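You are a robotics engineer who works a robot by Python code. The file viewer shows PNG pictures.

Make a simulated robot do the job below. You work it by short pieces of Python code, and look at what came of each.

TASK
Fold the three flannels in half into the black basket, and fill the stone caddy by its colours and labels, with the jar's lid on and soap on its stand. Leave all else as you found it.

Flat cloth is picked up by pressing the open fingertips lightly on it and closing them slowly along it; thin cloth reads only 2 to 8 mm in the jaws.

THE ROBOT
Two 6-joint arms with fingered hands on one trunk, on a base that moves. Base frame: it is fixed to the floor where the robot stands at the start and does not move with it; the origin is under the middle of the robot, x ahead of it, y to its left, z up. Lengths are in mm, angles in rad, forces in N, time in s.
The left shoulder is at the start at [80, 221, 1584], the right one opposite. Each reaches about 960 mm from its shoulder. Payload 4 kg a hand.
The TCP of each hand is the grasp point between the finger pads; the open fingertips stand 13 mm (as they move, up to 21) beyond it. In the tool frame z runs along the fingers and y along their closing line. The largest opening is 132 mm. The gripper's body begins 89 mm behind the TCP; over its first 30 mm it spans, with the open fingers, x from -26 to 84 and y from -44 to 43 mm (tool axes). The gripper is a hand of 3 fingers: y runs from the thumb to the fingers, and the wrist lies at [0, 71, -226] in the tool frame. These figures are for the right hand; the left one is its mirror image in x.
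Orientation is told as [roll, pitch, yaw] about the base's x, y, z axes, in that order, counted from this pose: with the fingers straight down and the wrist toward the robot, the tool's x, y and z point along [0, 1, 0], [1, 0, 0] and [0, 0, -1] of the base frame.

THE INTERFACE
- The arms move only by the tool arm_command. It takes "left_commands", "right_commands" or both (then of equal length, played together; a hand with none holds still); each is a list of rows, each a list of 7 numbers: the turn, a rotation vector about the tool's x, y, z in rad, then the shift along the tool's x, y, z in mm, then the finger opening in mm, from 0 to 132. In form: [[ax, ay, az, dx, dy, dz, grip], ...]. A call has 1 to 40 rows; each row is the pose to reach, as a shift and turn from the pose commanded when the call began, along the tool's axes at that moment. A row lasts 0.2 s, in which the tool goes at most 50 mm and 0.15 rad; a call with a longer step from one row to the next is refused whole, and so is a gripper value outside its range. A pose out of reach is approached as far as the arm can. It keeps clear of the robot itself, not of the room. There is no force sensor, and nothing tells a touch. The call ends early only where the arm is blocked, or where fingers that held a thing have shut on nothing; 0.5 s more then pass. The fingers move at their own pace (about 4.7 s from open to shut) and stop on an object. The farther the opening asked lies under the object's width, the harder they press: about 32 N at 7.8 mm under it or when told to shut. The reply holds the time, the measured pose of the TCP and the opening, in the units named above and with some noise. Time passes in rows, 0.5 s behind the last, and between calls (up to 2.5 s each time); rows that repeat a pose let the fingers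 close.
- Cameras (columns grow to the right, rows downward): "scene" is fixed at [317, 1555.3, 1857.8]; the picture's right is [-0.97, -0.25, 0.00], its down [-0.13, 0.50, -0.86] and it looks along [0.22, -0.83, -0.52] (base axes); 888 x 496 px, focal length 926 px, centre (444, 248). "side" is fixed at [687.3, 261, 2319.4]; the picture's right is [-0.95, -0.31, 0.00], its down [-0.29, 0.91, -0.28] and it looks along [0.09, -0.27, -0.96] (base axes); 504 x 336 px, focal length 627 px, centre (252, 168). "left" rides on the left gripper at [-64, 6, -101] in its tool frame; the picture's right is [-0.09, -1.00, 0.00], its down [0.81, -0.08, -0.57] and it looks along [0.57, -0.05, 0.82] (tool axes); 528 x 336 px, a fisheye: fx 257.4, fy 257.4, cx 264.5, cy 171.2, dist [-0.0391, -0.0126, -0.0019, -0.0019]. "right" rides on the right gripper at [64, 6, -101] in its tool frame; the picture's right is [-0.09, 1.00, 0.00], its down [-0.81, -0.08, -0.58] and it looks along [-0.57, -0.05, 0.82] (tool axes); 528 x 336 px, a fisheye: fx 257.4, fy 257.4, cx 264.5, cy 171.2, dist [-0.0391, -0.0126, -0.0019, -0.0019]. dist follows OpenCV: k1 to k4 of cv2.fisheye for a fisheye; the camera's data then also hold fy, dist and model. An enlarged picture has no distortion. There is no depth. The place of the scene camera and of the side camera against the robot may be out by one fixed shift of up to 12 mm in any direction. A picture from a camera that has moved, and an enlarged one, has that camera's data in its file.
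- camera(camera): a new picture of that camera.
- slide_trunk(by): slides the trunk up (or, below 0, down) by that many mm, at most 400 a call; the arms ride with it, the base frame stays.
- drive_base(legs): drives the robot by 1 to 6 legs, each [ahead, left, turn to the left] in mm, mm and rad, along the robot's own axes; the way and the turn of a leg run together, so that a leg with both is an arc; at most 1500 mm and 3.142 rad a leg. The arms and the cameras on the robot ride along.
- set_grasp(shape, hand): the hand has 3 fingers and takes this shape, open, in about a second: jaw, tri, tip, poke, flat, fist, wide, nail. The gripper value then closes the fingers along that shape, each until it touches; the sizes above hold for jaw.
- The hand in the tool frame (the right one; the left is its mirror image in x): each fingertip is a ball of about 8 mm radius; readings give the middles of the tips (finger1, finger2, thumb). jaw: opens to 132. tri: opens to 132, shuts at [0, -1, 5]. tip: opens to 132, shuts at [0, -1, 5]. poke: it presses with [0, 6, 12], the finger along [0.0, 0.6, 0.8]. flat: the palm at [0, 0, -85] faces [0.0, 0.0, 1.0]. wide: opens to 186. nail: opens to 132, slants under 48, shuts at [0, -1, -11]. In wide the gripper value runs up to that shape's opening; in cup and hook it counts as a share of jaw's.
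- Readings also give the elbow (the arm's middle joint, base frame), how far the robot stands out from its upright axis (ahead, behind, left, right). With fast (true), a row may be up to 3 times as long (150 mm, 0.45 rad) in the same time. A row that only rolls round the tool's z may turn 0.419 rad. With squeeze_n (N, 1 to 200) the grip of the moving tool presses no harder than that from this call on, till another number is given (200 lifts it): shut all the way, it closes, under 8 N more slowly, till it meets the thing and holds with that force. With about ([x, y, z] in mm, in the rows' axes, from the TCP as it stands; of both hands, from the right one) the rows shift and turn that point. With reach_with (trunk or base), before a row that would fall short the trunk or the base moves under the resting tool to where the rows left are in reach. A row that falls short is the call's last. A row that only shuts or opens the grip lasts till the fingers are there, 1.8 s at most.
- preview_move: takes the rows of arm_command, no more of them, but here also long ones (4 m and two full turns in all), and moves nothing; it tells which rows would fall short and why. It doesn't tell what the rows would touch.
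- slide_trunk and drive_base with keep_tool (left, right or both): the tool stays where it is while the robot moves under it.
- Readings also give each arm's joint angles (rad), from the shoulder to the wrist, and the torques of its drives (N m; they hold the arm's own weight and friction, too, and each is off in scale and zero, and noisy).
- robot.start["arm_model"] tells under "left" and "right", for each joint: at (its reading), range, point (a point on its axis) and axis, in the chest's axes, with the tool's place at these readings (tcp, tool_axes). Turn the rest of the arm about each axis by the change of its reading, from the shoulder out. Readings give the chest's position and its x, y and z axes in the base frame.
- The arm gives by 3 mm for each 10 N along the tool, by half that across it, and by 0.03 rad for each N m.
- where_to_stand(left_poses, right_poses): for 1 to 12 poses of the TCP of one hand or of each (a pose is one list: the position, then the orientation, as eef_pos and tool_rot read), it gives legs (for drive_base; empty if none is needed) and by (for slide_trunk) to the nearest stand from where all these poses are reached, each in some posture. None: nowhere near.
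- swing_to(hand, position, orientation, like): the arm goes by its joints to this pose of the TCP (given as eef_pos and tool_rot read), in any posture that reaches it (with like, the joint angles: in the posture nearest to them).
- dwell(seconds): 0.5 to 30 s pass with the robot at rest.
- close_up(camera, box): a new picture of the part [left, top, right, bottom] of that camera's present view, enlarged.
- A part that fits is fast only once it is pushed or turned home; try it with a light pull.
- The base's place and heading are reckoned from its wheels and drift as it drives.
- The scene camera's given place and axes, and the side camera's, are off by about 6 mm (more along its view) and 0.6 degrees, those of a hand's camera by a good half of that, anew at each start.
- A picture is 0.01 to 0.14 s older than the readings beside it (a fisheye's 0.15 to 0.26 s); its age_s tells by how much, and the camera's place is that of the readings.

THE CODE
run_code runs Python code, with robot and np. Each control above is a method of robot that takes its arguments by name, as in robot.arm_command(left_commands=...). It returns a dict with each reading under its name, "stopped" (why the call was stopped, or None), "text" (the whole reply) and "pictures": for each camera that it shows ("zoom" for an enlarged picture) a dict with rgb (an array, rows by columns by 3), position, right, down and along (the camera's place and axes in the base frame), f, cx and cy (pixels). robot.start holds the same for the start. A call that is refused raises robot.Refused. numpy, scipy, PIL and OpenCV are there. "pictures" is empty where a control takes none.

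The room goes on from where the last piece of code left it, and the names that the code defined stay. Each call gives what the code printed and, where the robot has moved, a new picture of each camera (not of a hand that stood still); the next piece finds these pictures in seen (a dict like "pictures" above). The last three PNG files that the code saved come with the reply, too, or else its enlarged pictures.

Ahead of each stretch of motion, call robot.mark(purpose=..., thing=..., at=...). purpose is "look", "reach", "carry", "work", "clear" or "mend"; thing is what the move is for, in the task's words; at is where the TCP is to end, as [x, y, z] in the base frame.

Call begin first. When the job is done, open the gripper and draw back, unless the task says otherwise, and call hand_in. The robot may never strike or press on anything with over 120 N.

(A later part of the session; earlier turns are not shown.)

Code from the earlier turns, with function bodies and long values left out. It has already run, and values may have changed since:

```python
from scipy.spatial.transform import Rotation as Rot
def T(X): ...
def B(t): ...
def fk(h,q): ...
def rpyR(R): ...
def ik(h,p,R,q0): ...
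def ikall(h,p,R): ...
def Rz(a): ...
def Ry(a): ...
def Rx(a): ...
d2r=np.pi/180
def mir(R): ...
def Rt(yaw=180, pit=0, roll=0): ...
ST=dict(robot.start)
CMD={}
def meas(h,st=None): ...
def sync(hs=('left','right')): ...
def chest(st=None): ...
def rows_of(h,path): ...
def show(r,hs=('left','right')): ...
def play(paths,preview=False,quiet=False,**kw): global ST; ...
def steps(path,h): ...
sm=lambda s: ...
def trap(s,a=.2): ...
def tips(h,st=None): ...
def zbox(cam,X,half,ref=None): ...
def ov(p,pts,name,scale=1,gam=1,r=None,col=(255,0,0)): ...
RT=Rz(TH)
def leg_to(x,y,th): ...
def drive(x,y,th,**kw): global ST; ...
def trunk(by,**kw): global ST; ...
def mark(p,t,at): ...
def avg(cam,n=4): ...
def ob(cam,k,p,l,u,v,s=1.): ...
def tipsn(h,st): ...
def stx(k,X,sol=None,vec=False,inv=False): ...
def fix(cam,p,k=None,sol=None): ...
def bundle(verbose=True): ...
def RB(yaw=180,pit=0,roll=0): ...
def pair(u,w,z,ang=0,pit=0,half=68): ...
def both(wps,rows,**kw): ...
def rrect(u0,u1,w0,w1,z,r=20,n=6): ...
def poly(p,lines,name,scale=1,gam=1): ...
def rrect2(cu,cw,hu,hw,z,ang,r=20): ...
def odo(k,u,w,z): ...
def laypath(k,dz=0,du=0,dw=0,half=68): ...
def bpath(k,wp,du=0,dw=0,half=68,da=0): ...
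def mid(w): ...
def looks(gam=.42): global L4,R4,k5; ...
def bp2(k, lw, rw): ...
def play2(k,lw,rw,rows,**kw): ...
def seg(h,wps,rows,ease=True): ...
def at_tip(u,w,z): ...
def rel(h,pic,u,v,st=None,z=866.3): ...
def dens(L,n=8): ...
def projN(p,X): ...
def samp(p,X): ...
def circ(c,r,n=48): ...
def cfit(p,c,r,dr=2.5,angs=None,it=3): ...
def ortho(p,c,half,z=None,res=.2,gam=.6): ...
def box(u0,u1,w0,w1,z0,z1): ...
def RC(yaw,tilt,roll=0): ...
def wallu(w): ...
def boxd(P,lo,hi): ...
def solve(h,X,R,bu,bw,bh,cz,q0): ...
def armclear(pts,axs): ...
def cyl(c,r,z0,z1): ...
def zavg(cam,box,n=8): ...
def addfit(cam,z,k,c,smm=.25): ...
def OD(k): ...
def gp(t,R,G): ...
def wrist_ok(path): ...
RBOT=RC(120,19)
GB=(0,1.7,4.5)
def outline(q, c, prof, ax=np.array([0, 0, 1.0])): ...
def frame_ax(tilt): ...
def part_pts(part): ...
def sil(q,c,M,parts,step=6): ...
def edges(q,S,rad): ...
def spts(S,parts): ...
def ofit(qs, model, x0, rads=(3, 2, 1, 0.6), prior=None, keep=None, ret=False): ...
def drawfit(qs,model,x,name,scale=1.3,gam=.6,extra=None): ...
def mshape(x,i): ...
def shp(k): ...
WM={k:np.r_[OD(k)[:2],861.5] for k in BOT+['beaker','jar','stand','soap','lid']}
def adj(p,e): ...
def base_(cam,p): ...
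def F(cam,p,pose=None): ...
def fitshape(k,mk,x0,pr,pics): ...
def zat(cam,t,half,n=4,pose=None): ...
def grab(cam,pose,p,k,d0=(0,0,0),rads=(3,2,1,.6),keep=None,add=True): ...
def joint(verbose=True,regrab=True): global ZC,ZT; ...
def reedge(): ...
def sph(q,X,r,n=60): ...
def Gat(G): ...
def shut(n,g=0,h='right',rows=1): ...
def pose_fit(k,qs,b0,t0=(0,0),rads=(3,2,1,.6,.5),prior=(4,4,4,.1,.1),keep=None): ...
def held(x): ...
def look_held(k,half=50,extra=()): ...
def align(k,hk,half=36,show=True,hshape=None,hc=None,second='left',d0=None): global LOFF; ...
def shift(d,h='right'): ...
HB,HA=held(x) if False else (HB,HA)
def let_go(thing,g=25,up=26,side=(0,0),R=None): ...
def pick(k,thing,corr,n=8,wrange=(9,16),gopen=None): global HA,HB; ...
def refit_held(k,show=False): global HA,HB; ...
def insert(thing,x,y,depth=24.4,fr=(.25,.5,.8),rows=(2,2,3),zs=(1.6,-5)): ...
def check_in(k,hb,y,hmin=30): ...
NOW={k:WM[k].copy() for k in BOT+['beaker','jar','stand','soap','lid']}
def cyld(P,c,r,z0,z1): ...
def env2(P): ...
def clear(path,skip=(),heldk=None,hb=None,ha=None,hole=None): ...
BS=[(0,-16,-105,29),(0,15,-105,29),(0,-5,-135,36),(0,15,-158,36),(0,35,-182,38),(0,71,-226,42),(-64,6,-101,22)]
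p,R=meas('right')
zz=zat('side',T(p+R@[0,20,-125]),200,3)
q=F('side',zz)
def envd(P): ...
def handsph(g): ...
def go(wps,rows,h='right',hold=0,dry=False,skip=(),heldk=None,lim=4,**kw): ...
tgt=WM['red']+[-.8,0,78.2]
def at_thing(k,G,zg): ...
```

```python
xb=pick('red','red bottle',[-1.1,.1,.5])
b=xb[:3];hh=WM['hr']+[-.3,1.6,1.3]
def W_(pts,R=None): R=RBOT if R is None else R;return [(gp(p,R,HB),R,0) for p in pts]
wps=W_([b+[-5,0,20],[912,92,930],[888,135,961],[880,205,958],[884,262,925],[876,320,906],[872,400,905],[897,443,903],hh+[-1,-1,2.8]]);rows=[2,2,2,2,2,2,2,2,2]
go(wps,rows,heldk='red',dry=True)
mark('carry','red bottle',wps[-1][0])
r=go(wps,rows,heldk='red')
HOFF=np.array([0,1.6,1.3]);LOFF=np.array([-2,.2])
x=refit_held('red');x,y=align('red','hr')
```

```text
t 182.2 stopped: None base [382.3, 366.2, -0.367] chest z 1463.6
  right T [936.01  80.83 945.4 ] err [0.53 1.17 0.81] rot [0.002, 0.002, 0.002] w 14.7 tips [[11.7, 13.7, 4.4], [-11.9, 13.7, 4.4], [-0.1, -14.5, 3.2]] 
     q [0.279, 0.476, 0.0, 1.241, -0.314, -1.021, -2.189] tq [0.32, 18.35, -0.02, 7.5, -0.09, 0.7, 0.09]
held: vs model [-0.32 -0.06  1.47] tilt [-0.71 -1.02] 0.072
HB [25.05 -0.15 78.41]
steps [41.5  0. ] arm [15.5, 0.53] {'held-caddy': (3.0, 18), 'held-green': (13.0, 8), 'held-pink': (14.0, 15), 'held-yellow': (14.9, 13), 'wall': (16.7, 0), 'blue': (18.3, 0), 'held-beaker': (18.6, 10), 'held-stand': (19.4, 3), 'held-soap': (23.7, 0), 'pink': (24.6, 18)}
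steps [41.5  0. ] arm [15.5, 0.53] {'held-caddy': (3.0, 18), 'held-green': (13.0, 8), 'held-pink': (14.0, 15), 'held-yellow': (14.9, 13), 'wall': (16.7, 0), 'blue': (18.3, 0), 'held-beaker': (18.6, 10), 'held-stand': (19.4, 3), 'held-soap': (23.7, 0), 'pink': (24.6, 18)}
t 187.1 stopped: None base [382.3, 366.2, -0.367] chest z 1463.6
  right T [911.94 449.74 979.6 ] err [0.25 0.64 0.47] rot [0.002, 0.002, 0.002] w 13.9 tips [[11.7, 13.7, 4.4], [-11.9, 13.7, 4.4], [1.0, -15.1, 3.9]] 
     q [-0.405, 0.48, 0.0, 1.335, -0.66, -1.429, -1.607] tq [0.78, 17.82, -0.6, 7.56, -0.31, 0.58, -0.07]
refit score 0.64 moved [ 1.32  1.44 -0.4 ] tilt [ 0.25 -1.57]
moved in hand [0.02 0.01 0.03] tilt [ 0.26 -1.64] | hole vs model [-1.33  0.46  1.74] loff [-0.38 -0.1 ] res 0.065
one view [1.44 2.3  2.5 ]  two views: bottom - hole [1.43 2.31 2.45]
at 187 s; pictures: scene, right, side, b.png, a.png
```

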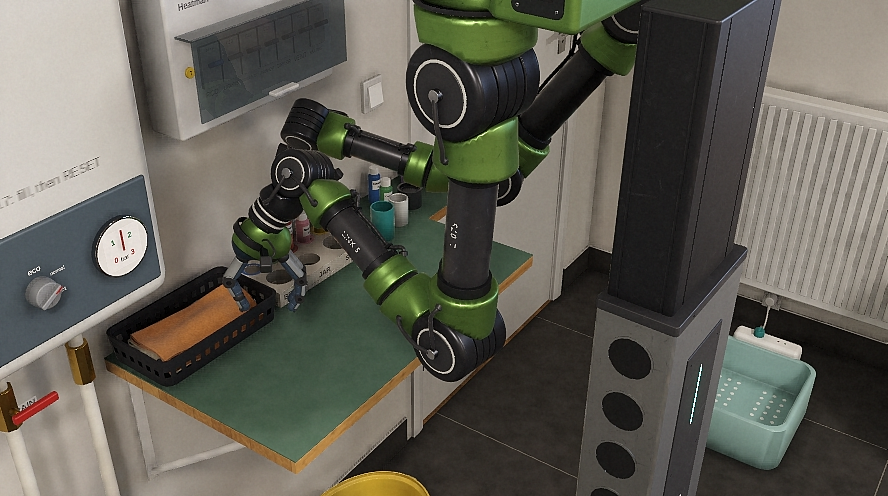

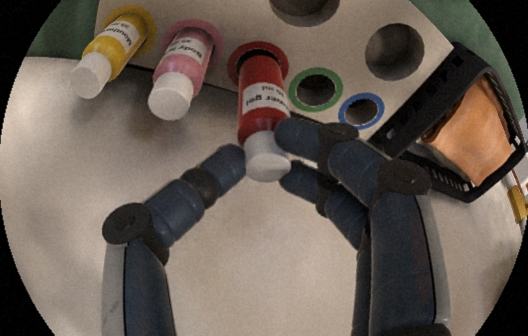

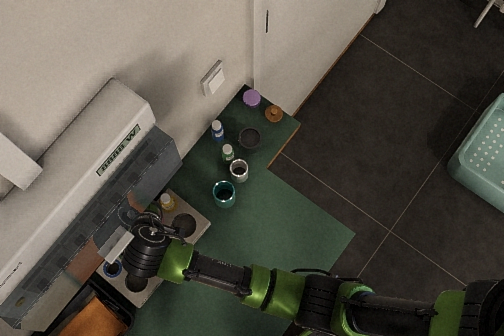

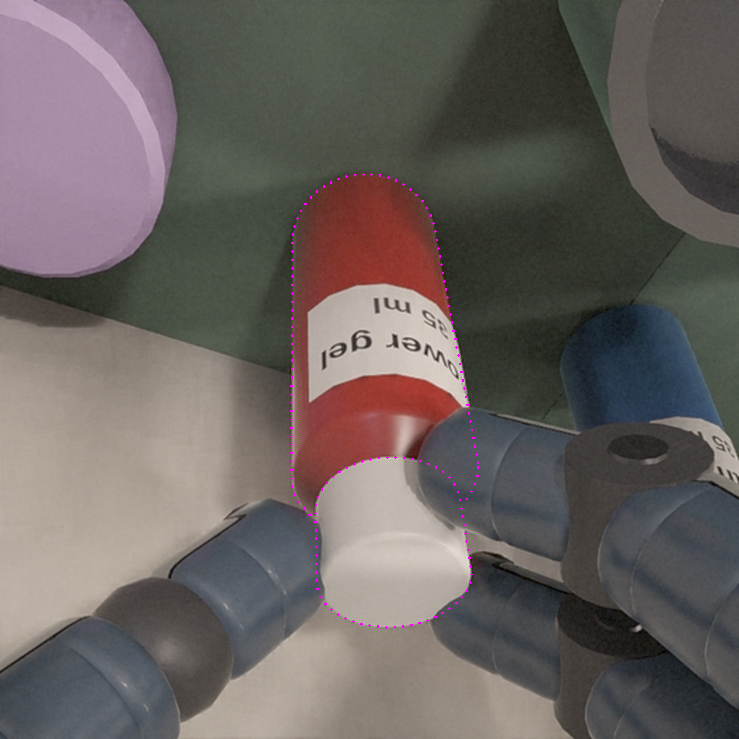

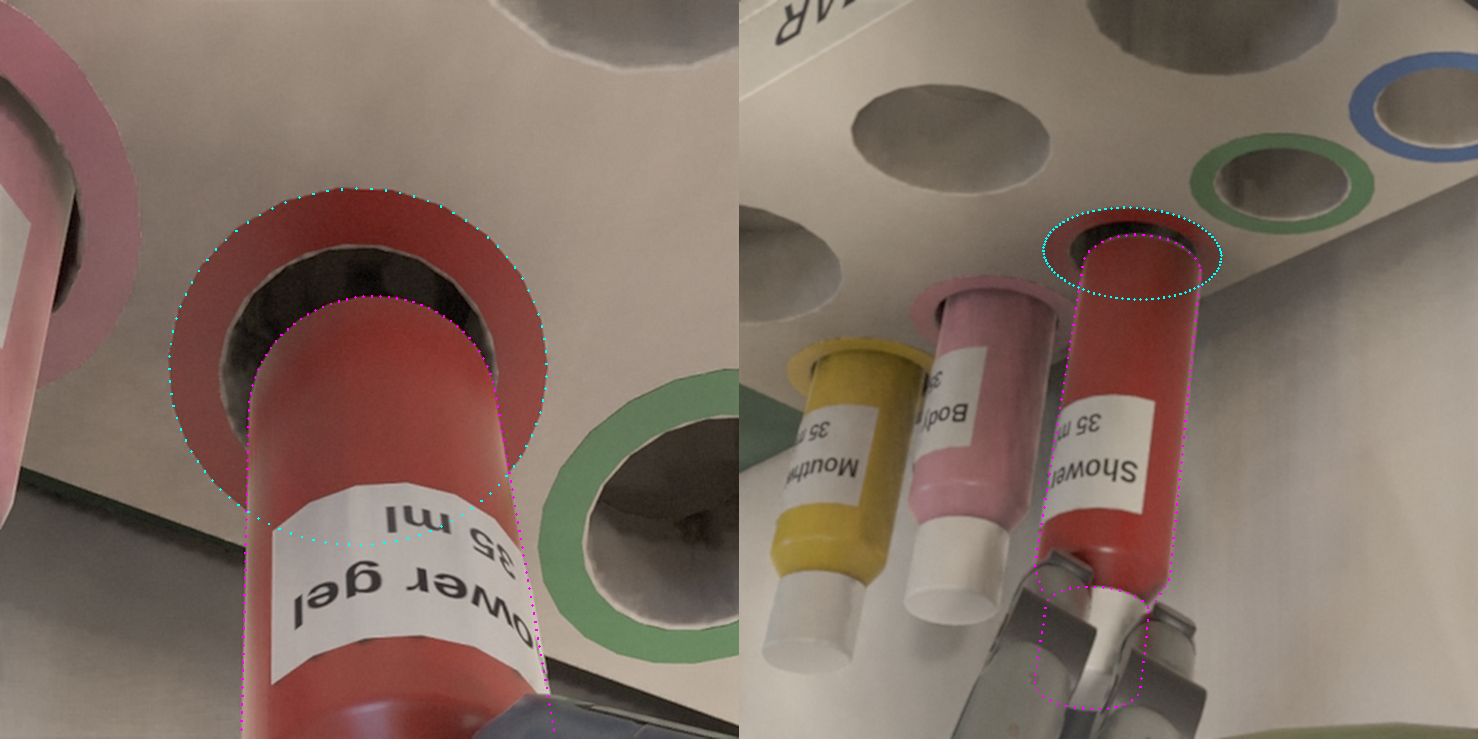

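```python
def insert(k,thing,x,y,depth=24.2,enter=4.5,fr=(.3,.5,.8),rows=(2,1,3),z0=1.5,both_=True,skip=()):
    p,R=meas('right');hb=R.T@(B(x[:3])-p);e0=T(p-CMD['right'][0])
    pc,Rc=CMD['right'];b=T(pc+Rc@hb)+(y-x[:3]);wps=[]
    for f_,dz in zip(fr,(z0,-enter,-depth)):
        Rn=Rot.from_rotvec(-f_*(RT@np.r_[x[3:5],0])).as_matrix()@Rc;wps.append((gp(b+[0,0,dz],Rn,hb),Rn,0))
    mark('carry',thing,wps[-1][0]);r=go(wps[:2],list(rows[:2]),skip=(k,)+tuple(skip),lim=1)
    p,R=meas('right');e1=T(p-CMD['right'][0])-e0;print('entered: bottom - hole',(T(p+R@hb)-y).round(2),'lag',e1.round(2))
    H=shp(k)[0][0][1];a=RT.T@R@HA;bb=T(p+R@hb);z=zat('right',bb+a*H*.55,max(50,H*.5+15));qq=F('right',z)
    m,x2,e=pose_fit(k,[qq],bb,[-a[1],a[0]],keep=lambda i,s,P:P[2]>min(12,H*.3));sl=x2[2]-bb[2];print('slip in hand',(x2[:3]-bb).round(1));drawfit([qq],m,x2,'b.png',1.4)
    if e1[2]>1.1 or sl>1.5: print('NOT IN');return hb,wps
    if both_:
        r=go(wps[2:],list(rows[2:]),skip=(k,)+tuple(skip),lim=1);p,R=meas('right');print('down: bottom - hole',(T(p+R@hb)-y).round(2),'lag',(T(p-CMD['right'][0])-e0).round(2))
    return hb,wps
hb,wp_=insert('red','red bottle',x,y);check_in('red',hb,y)
```

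```text
steps [6.01 0.01] arm [18.6, 0.58] {'pink': (18.8, 3)}
t 188.2 stopped: None base [382.3, 366.2, -0.367] chest z 1463.6
  right T [911.99 447.94 972.5 ] err [0.53 0.95 0.28] rot [-0.003, -0.001, 0.002] w 13.9 tips [[11.7, 13.7, 4.4], [-11.9, 13.7, 4.4], [1.0, -15.1, 3.9]] 
     q [-0.403, 0.482, 0.0, 1.314, -0.661, -1.419, -1.602] tq [-0.54, 18.28, -0.35, 7.28, -0.52, 0.52, 0.08]
entered: bottom - hole [ 0.69  0.05 -4.69] lag [ 0.29  0.31 -0.19]
slip in hand [ 5.1  1.7 -0.9]
steps [9.48 0.  ] arm [21.7, 0.6] {'pink': (5.5, 3)}
t 189.3 stopped: None base [382.3, 366.2, -0.367] chest z 1463.6
  right T [912.4  447.99 953.2 ] err [0.23 0.88 0.66] rot [0.001, 0.001, 0.002] w 13.9 tips [[11.7, 13.7, 4.4], [-11.9, 13.7, 4.4], [1.0, -15.1, 3.9]] 
     q [-0.401, 0.485, 0.0, 1.255, -0.66, -1.384, -1.576] tq [1.16, 18.21, -0.3, 6.55, -0.31, 0.44, 0.12]
down: bottom - hole [  0.09   0.18 -24.  ] lag [-0.02  0.25  0.19]
seated fit vs hole [  1.8   0.7 -24.5] [ 0.2 -1.4] 0.012
at 189 s; pictures: scene, right, side, b.png, a.png
```

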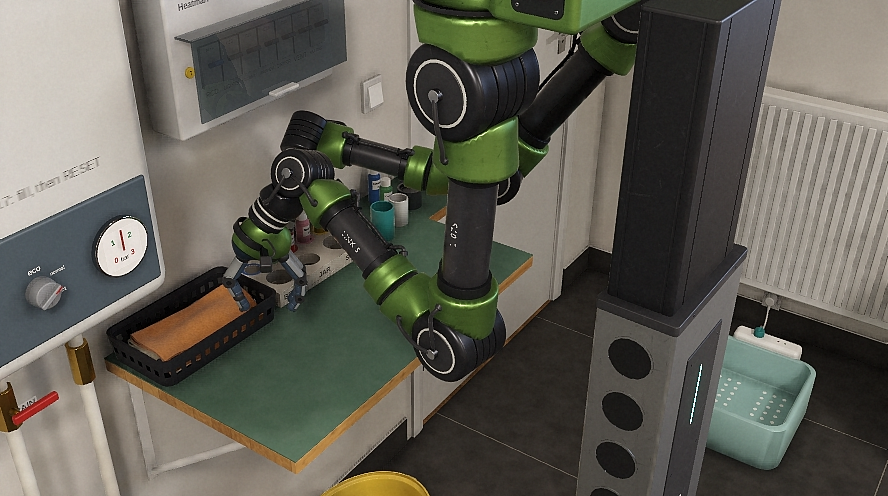

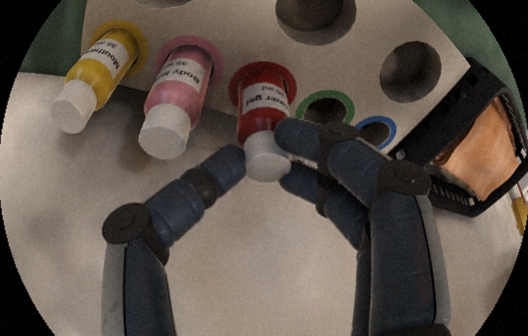

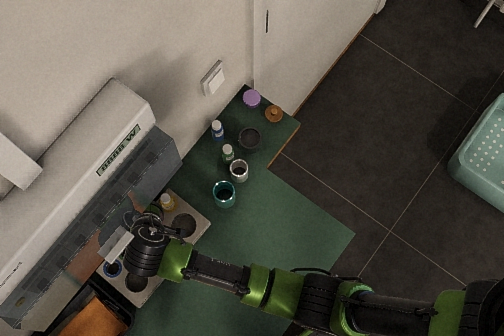

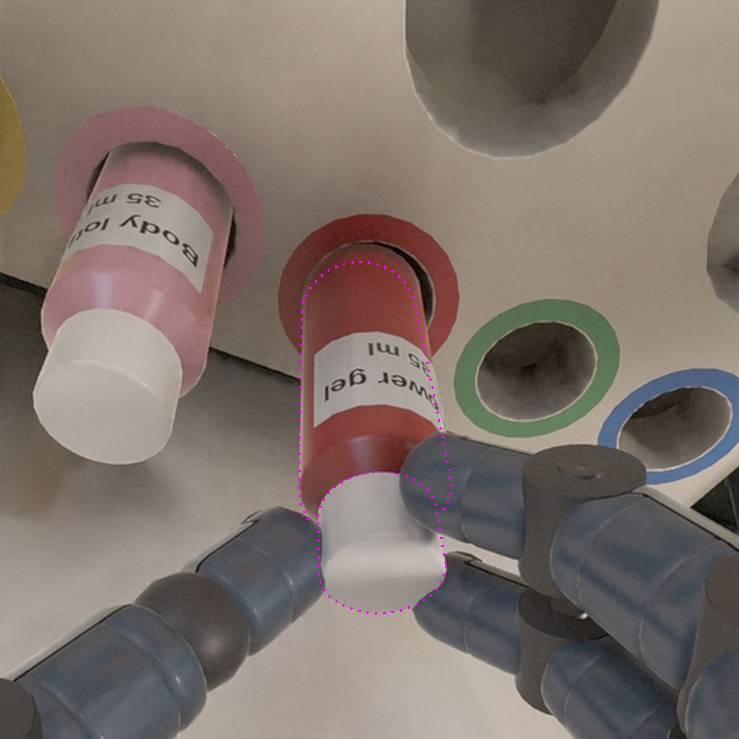

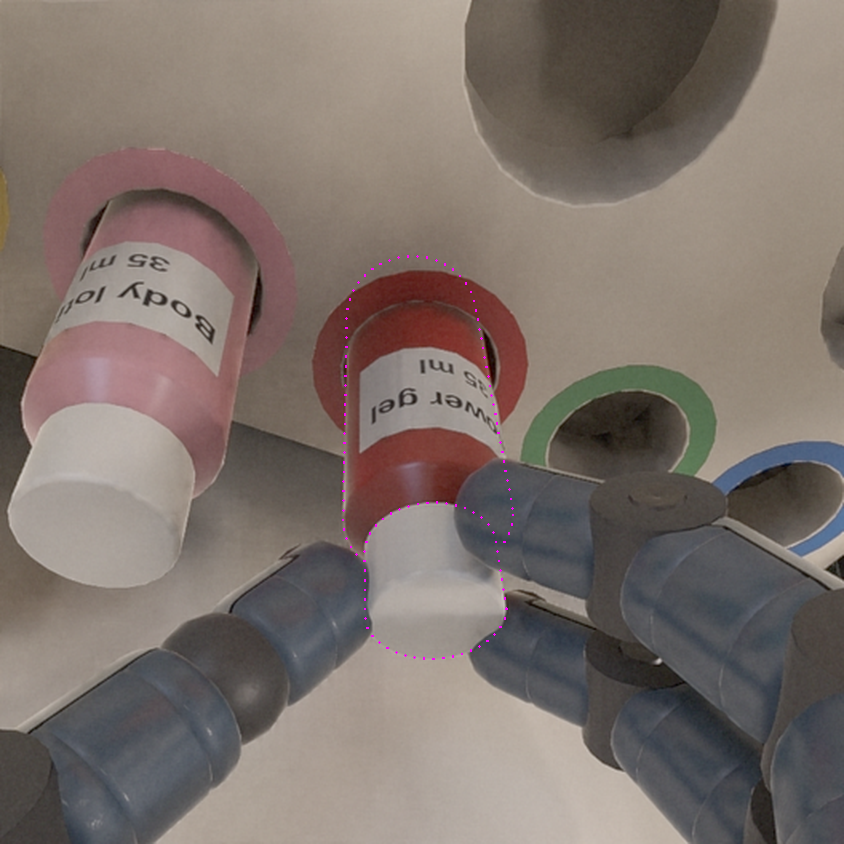

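```python
NOW['red']=WM['hr']-[0,0,23.6]
let_go('red bottle',g=23,side=(-2,0),up=28)
tgt=WM['green']+[-1.2,0,78.5]
mark('reach','green bottle',gp(tgt,RBOT,GB))
r=go([(gp([888,390,990],RBOT,GB),RBOT,25),(gp([882,230,982],RBOT,GB),RBOT,25),(gp(tgt+[0,3,22],RBOT,GB),RBOT,25),(gp(tgt,RBOT,GB),RBOT,25)],[3,4,2,3],skip=('green',))
d=at_thing('green',GB,78)
```

```text
steps [45.03  0.01] arm [13.8, 0.55] {'jar': (6.8, 12), 'red': (15.1, 0), 'pink': (18.9, 1)}
t 194.8 stopped: None base [382.3, 366.2, -0.367] chest z 1463.6
  right T [882.1  173.71 945.1 ] err [0.29 0.88 0.71] rot [0.001, 0.006, 0.002] w 25.5 tips [[12.4, 20.9, 5.2], [-12.5, 20.7, 4.5], [0.7, -20.9, 4.3]] 
     q [0.122, 0.274, 0.0, 1.546, -0.403, -1.171, -2.068] tq [-0.16, 14.8, -0.43, 7.36, -0.25, 0.54, 0.09]
thing vs model [-1.53  1.96  1.25] tilt [0.24 0.26] res 0.068 | grasp point - target [ 0.25 -0.76 -0.04] HB [24.94  2.78 78.36]
at 195 s; pictures: scene, right, side, a.png
```

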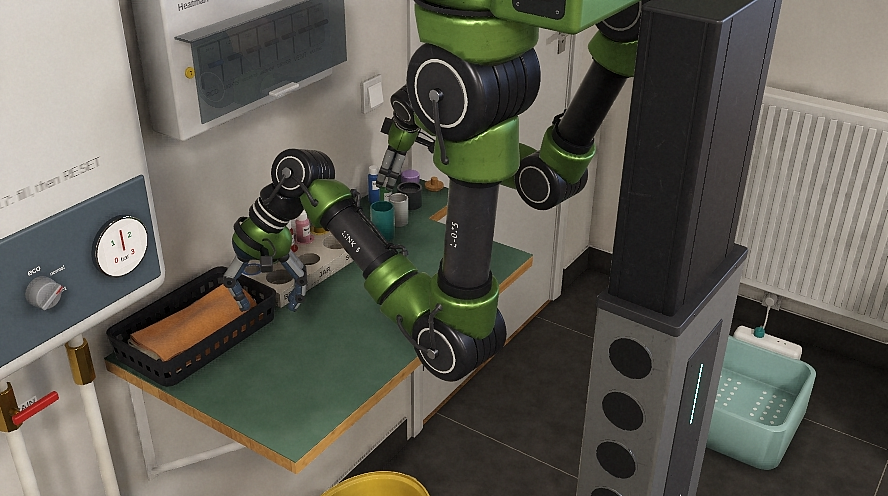

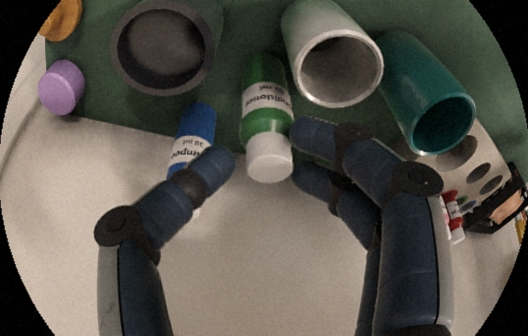

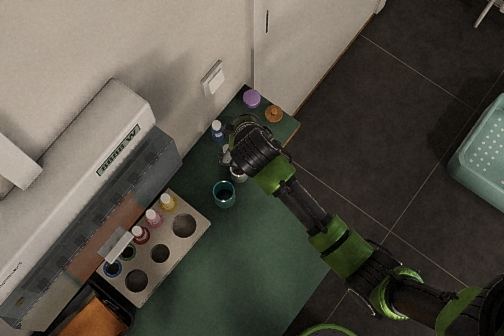

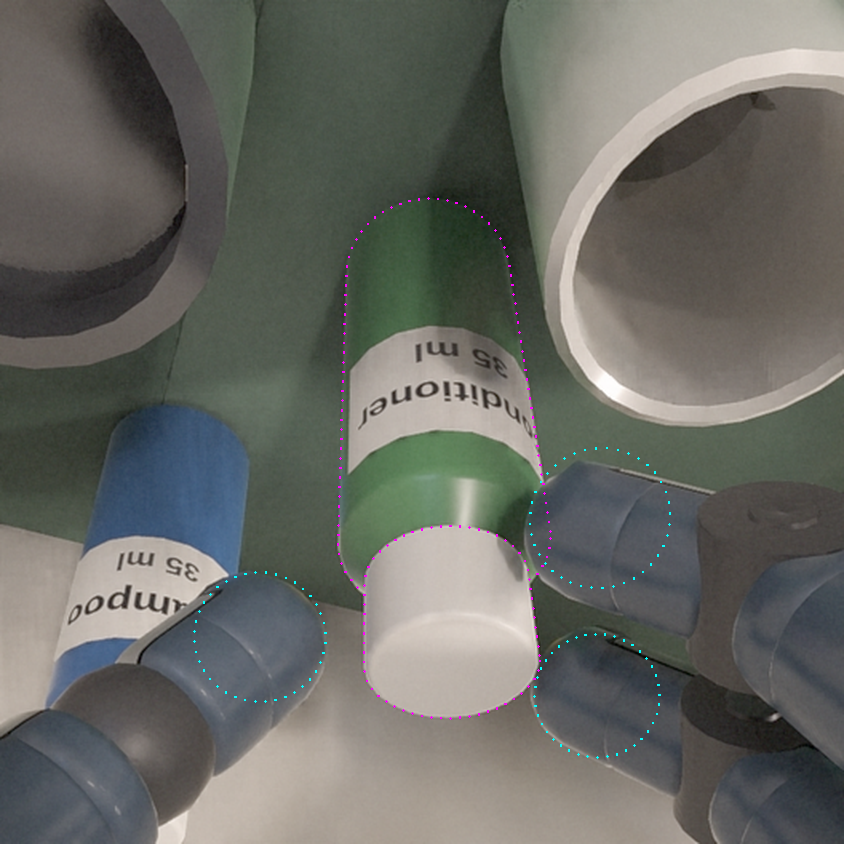

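```python
xb=pick('green','green bottle',[-.2,.8,0])
b=xb[:3];hh=WM['hg']+[-1,.8,1.6]
wps=W_([b+[2,2,18],[889,212,903],[884,275,906],[873,350,906],[872,445,905],[896,490,903],hh+[-1.5,-1.5,2.9]]);rows=[2,2,2,2,3,2,2]
mark('carry','green bottle',wps[-1][0])
r=go(wps,rows,heldk='green')
HOFF=np.array([-1,.6,1.6]);LOFF=np.array([-.5,0])
x=refit_held('green');x,y=align('green','hg')
```

```text
t 196.6 stopped: None base [382.3, 366.2, -0.367] chest z 1463.6
  right T [882.54 174.52 945.2 ] err [0.93 0.89 0.81] rot [0.001, 0.006, 0.002] w 13.8 tips [[11.2, 14.6, 5.1], [-12.5, 13.5, 4.5], [-0.3, -15.1, 3.8]] 
     q [0.12, 0.274, 0.0, 1.545, -0.403, -1.171, -2.066] tq [0.58, 14.73, -0.28, 7.33, -0.22, 0.64, 0.06]
held: vs model [-0.82  1.48  1.22] tilt [ 0.34 -0.51] 0.056
HB [25.37  1.53 78.35]
steps [37.94  0.  ] arm [13.3, 0.51] {'held-caddy': (3.5, 15), 'jar': (8.4, 0), 'held-jar': (10.9, 0), 'held-red': (12.8, 12), 'held-yellow': (14.4, 8), 'held-pink': (17.4, 10), 'held-beaker': (21.3, 6), 'red': (22.9, 15)}
t 200.7 stopped: None base [382.3, 366.2, -0.367] chest z 1463.6
  right T [912.03 496.02 979.9 ] err [0.69 1.62 0.32] rot [0.002, -0.0, 0.002] w 14.1 tips [[11.2, 14.6, 5.1], [-11.9, 14.0, 6.1], [0.3, -15.4, 3.5]] 
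     q [-0.48, 0.538, 0.0, 1.241, -0.688, -1.445, -1.525] tq [0.39, 19.2, -0.19, 7.45, -0.38, 0.38, 0.02]
refit score 0.62 moved [ 1.41 -1.89 -0.  ] tilt [-0.98 -1.69]
moved in hand [-0.04 -0.01  0.12] tilt [-0.92 -1.73] | hole vs model [-1.48  1.55  2.02] loff [-0.78  0.12] res 0.059
one view [ 0.89 -2.43  3.22]  two views: bottom - hole [ 0.98 -2.37  2.92]
at 201 s; pictures: scene, right, side, b.png, a.png
```

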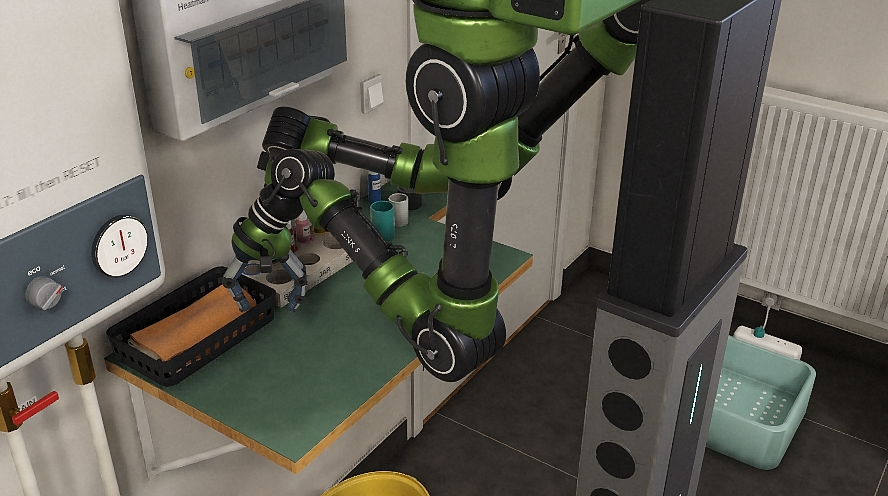

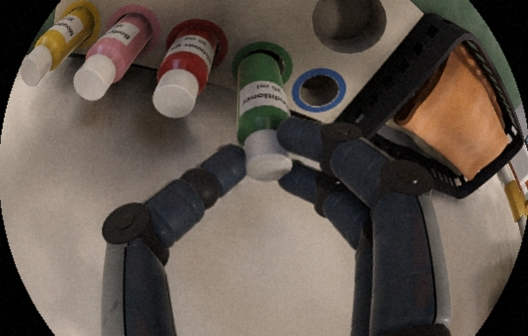

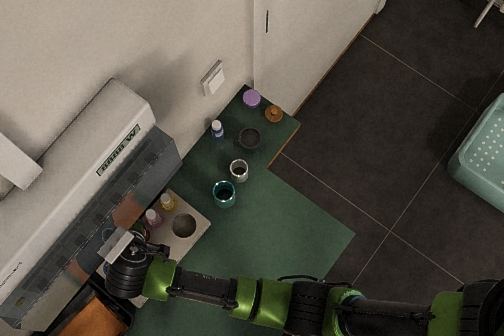

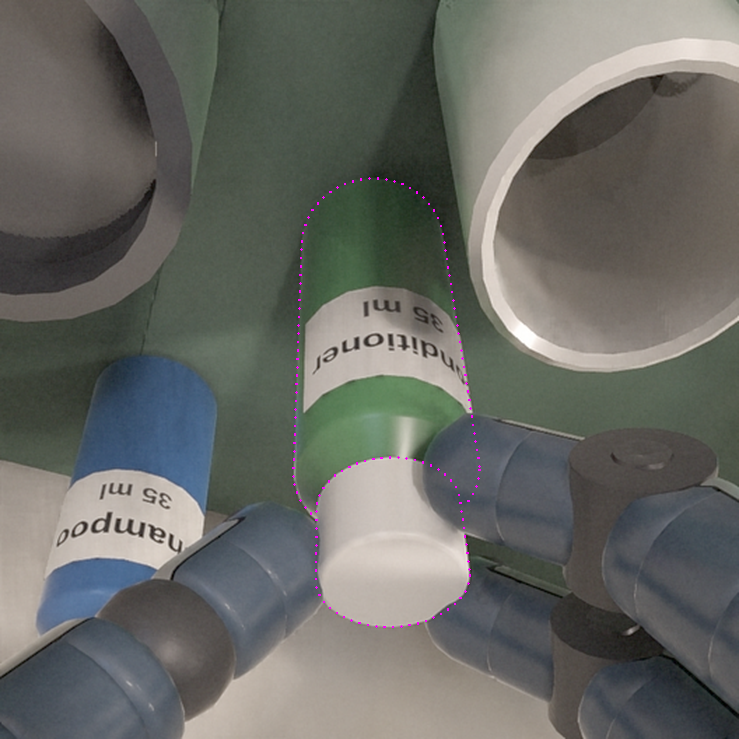

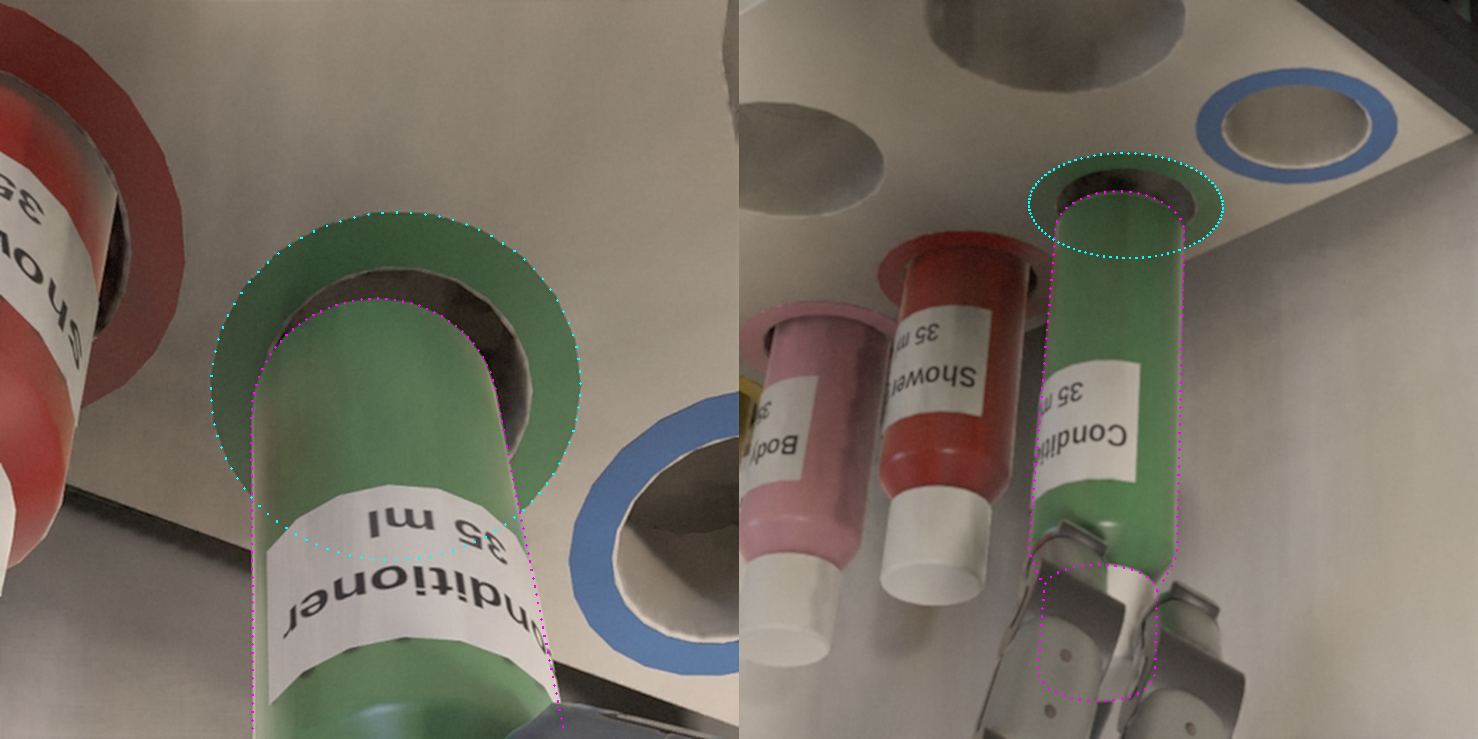

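```python
hb,wp_=insert('green','green bottle',x,y);check_in('green',hb,y)
```

```text
steps [6.02 0.01] arm [17.3, 0.57] {'red': (19.7, 3)}
t 201.8 stopped: None base [382.3, 366.2, -0.367] chest z 1463.6
  right T [911.72 496.55 972.3 ] err [0.11 0.44 0.12] rot [-0.006, 0.001, 0.002] w 14.2 tips [[11.2, 14.6, 5.1], [-10.9, 12.3, 4.6], [0.3, -15.4, 3.5]] 
     q [-0.478, 0.545, 0.0, 1.213, -0.681, -1.436, -1.518] tq [-0.05, 19.75, -0.56, 6.92, -0.58, 0.5, 0.02]
entered: bottom - hole [-0.4 -1.8 -4.7] lag [-0.58 -1.19 -0.2 ]
slip in hand [-0.4  0.4 -0.1]
steps [9.5 0. ] arm [20.2, 0.59] {'red': (5.4, 3), 'wall': (24.7, 3)}
t 202.8 stopped: None base [382.3, 366.2, -0.367] chest z 1463.6
  right T [913.2  496.04 953.3 ] err [0.84 0.33 0.83] rot [-0.006, -0.002, 0.002] w 14.2 tips [[11.2, 14.6, 5.1], [-10.9, 12.3, 4.6], [0.3, -15.4, 3.5]] 
     q [-0.475, 0.546, 0.0, 1.155, -0.677, -1.395, -1.489] tq [0.15, 19.79, -1.03, 7.37, -0.54, 0.46, 0.09]
down: bottom - hole [  0.53  -1.86 -23.7 ] lag [ 0.15 -1.3   0.5 ]
seated fit vs hole [  0.8  -1.4 -24.1] [-0.4 -0.7] 0.058
at 203 s; pictures: scene, right, side, b.png, a.png
```

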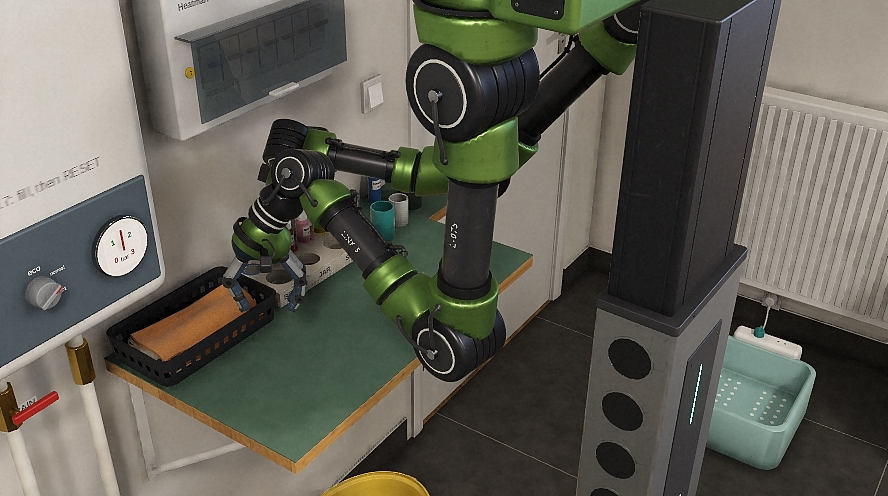

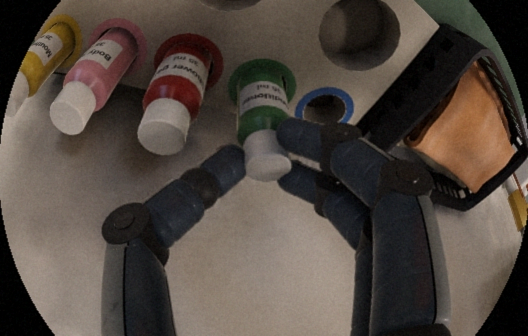

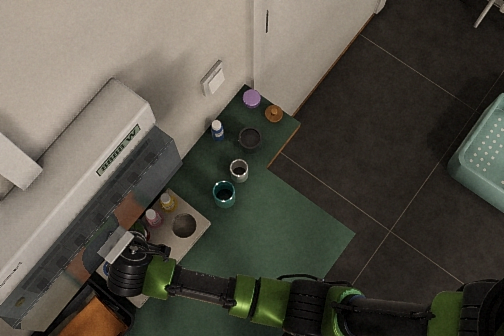

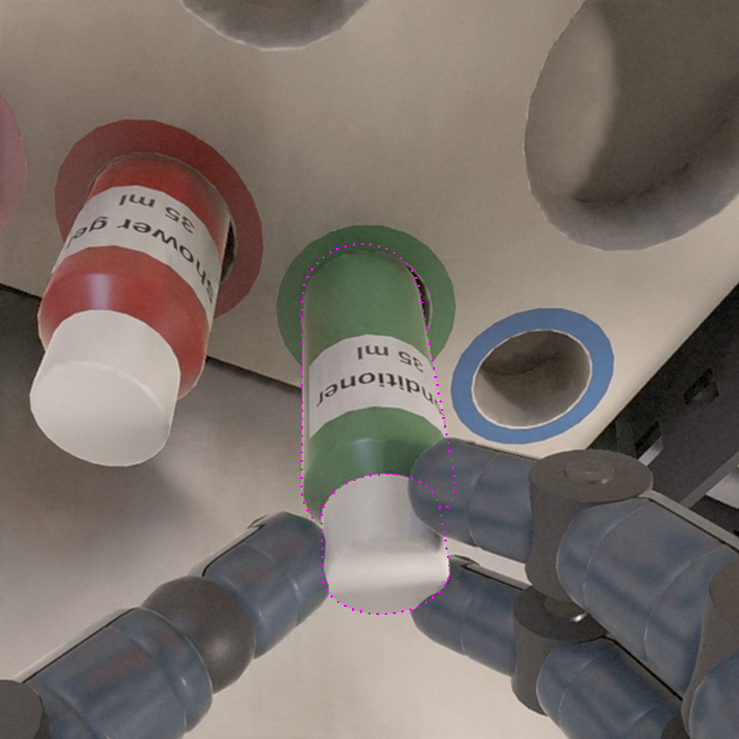

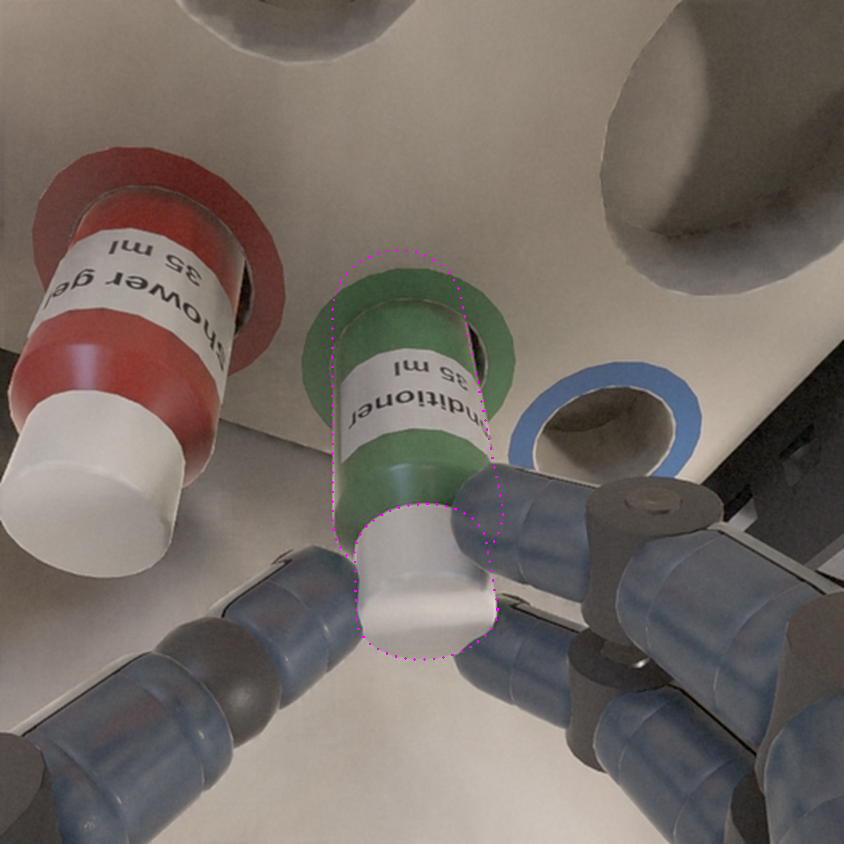

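```python
NOW['green']=WM['hg']-[0,0,23.6]
let_go('green bottle',g=23,side=(-2,0),up=28)
tgt=WM['blue']+[-1.8,.5,78.6]
mark('reach','blue bottle',gp(tgt,RBOT,GB))
r=go([(gp([888,430,989],RBOT,GB),RBOT,25),(gp([903,230,982],RBOT,GB),RBOT,25),(gp(tgt+[-8,5,24],RBOT,GB),RBOT,25),(gp(tgt+[-1,0,11],RBOT,GB),RBOT,25),(gp(tgt,RBOT,GB),RBOT,25)],[3,5,3,1,2],skip=('blue',))
d=at_thing('blue',GB,78)
```

```text
steps [45.15  0.01] arm [8.8, 0.53] {'wall': (9.8, 14), 'switch': (13.8, 12), 'green': (15.2, 0), 'red': (18.0, 1)}
t 208.5 stopped: None base [382.3, 366.2, -0.367] chest z 1463.6
  right T [937.86 144.91 944.7 ] err [ 0.17 -0.2   0.21] rot [-0.001, 0.004, 0.002] w 23.6 tips [[11.6, 20.2, 4.8], [-11.8, 20.2, 6.6], [0.2, -20.5, 4.4]] 
     q [0.162, 0.44, 0.0, 1.299, -0.394, -1.079, -2.072] tq [-0.34, 18.43, 0.04, 7.11, -0.22, 0.73, 0.05]
thing vs model [-0.85 -0.    1.21] tilt [0.25 0.28] res 0.006 | grasp point - target [-1.17  0.64 -0.4 ] HB [24.49  1.05 78.13]
at 209 s; pictures: scene, right, side, a.png
```

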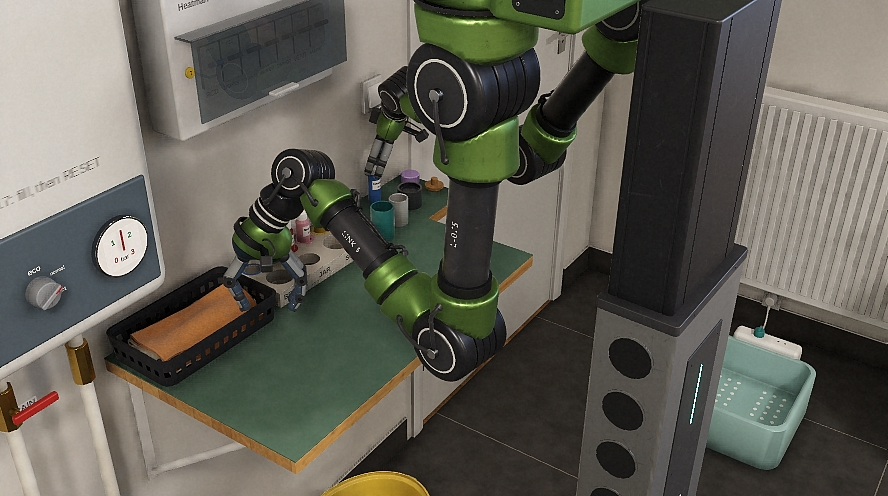

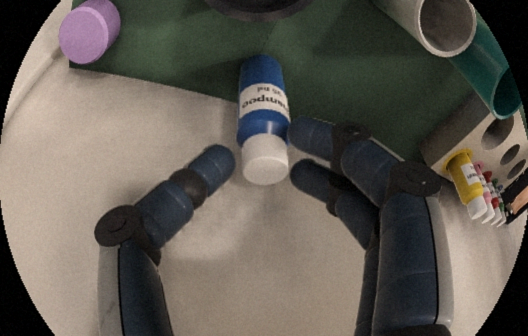

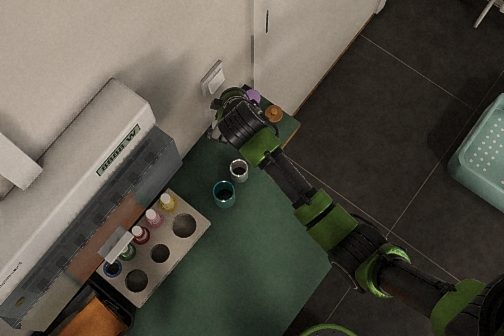

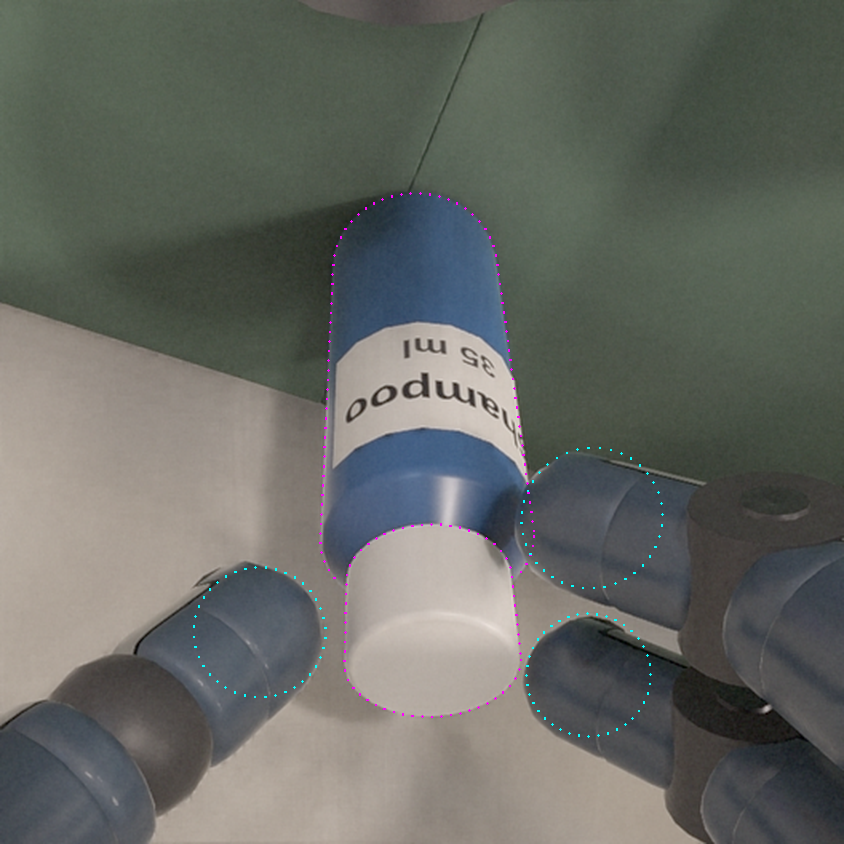

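```python
xb=pick('blue','blue bottle',[.9,-.5,.3])
b=xb[:3];hh=WM['hb']+[-1.4,1.2,2]
wps=W_([b+[-7,4,17],[908,195,902],[886,272,905],[873,355,905],[872,492,904],[896,538,902],hh+[-1.5,-1.8,2.6]]);rows=[2,2,2,2,4,2,2]
mark('carry','blue bottle',wps[-1][0])
r=go(wps,rows,heldk='blue')
HOFF=np.array([-1.4,1.2,2]);LOFF=np.array([-.7,0])
x=refit_held('blue');x,y=align('blue','hb')
```

```text
t 209.8 stopped: None base [382.3, 366.2, -0.367] chest z 1463.6
  right T [939.49 145.11 945.5 ] err [0.91 0.49 0.71] rot [-0.001, 0.004, 0.002] w 11.5 tips [[12.0, 14.3, 5.3], [-11.8, 14.0, 6.1], [-0.6, -14.9, 3.8]] 
     q [0.162, 0.443, 0.0, 1.295, -0.394, -1.079, -2.072] tq [0.39, 18.24, -0.26, 7.96, -0.16, 0.71, 0.08]
held: vs model [ 0.49 -0.55  1.57] tilt [-0.22 -0.64] 0.057
HB [25.22  0.56 78.35]
steps [42.84  0.  ] arm [14.3, 0.48] {'held-caddy': (3.6, 16), 'wall': (11.4, 0), 'held-green': (12.5, 13), 'switch': (13.7, 0), 'held-yellow': (14.2, 8), 'held-pink': (15.5, 9), 'held-red': (16.8, 11), 'held-beaker': (22.4, 6), 'green': (23.4, 15)}
t 214.1 stopped: None base [382.3, 366.2, -0.367] chest z 1463.6
  right T [910.82 545.13 980.2 ] err [0.64 1.94 0.58] rot [-0.003, 0.003, 0.002] w 11.2 tips [[12.0, 14.3, 5.3], [-11.8, 14.0, 6.1], [-0.6, -14.9, 3.8]] 
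     q [-0.557, 0.614, 0.0, 1.114, -0.714, -1.456, -1.438] tq [0.95, 19.87, -0.15, 7.39, -0.44, 0.46, 0.02]
refit score 0.62 moved [ 1.97  0.52 -0.34] tilt [-0.16 -1.95]
moved in hand [-0.12 -0.07  0.35] tilt [-0.04 -2.2 ] | hole vs model [-1.12  1.9   1.64] loff [-1.41  0.65] res 0.062
one view [ 0.57 -0.39  3.43]  two views: bottom - hole [ 0.53 -0.4   3.55]
at 214 s; pictures: scene, right, side, b.png, a.png
```

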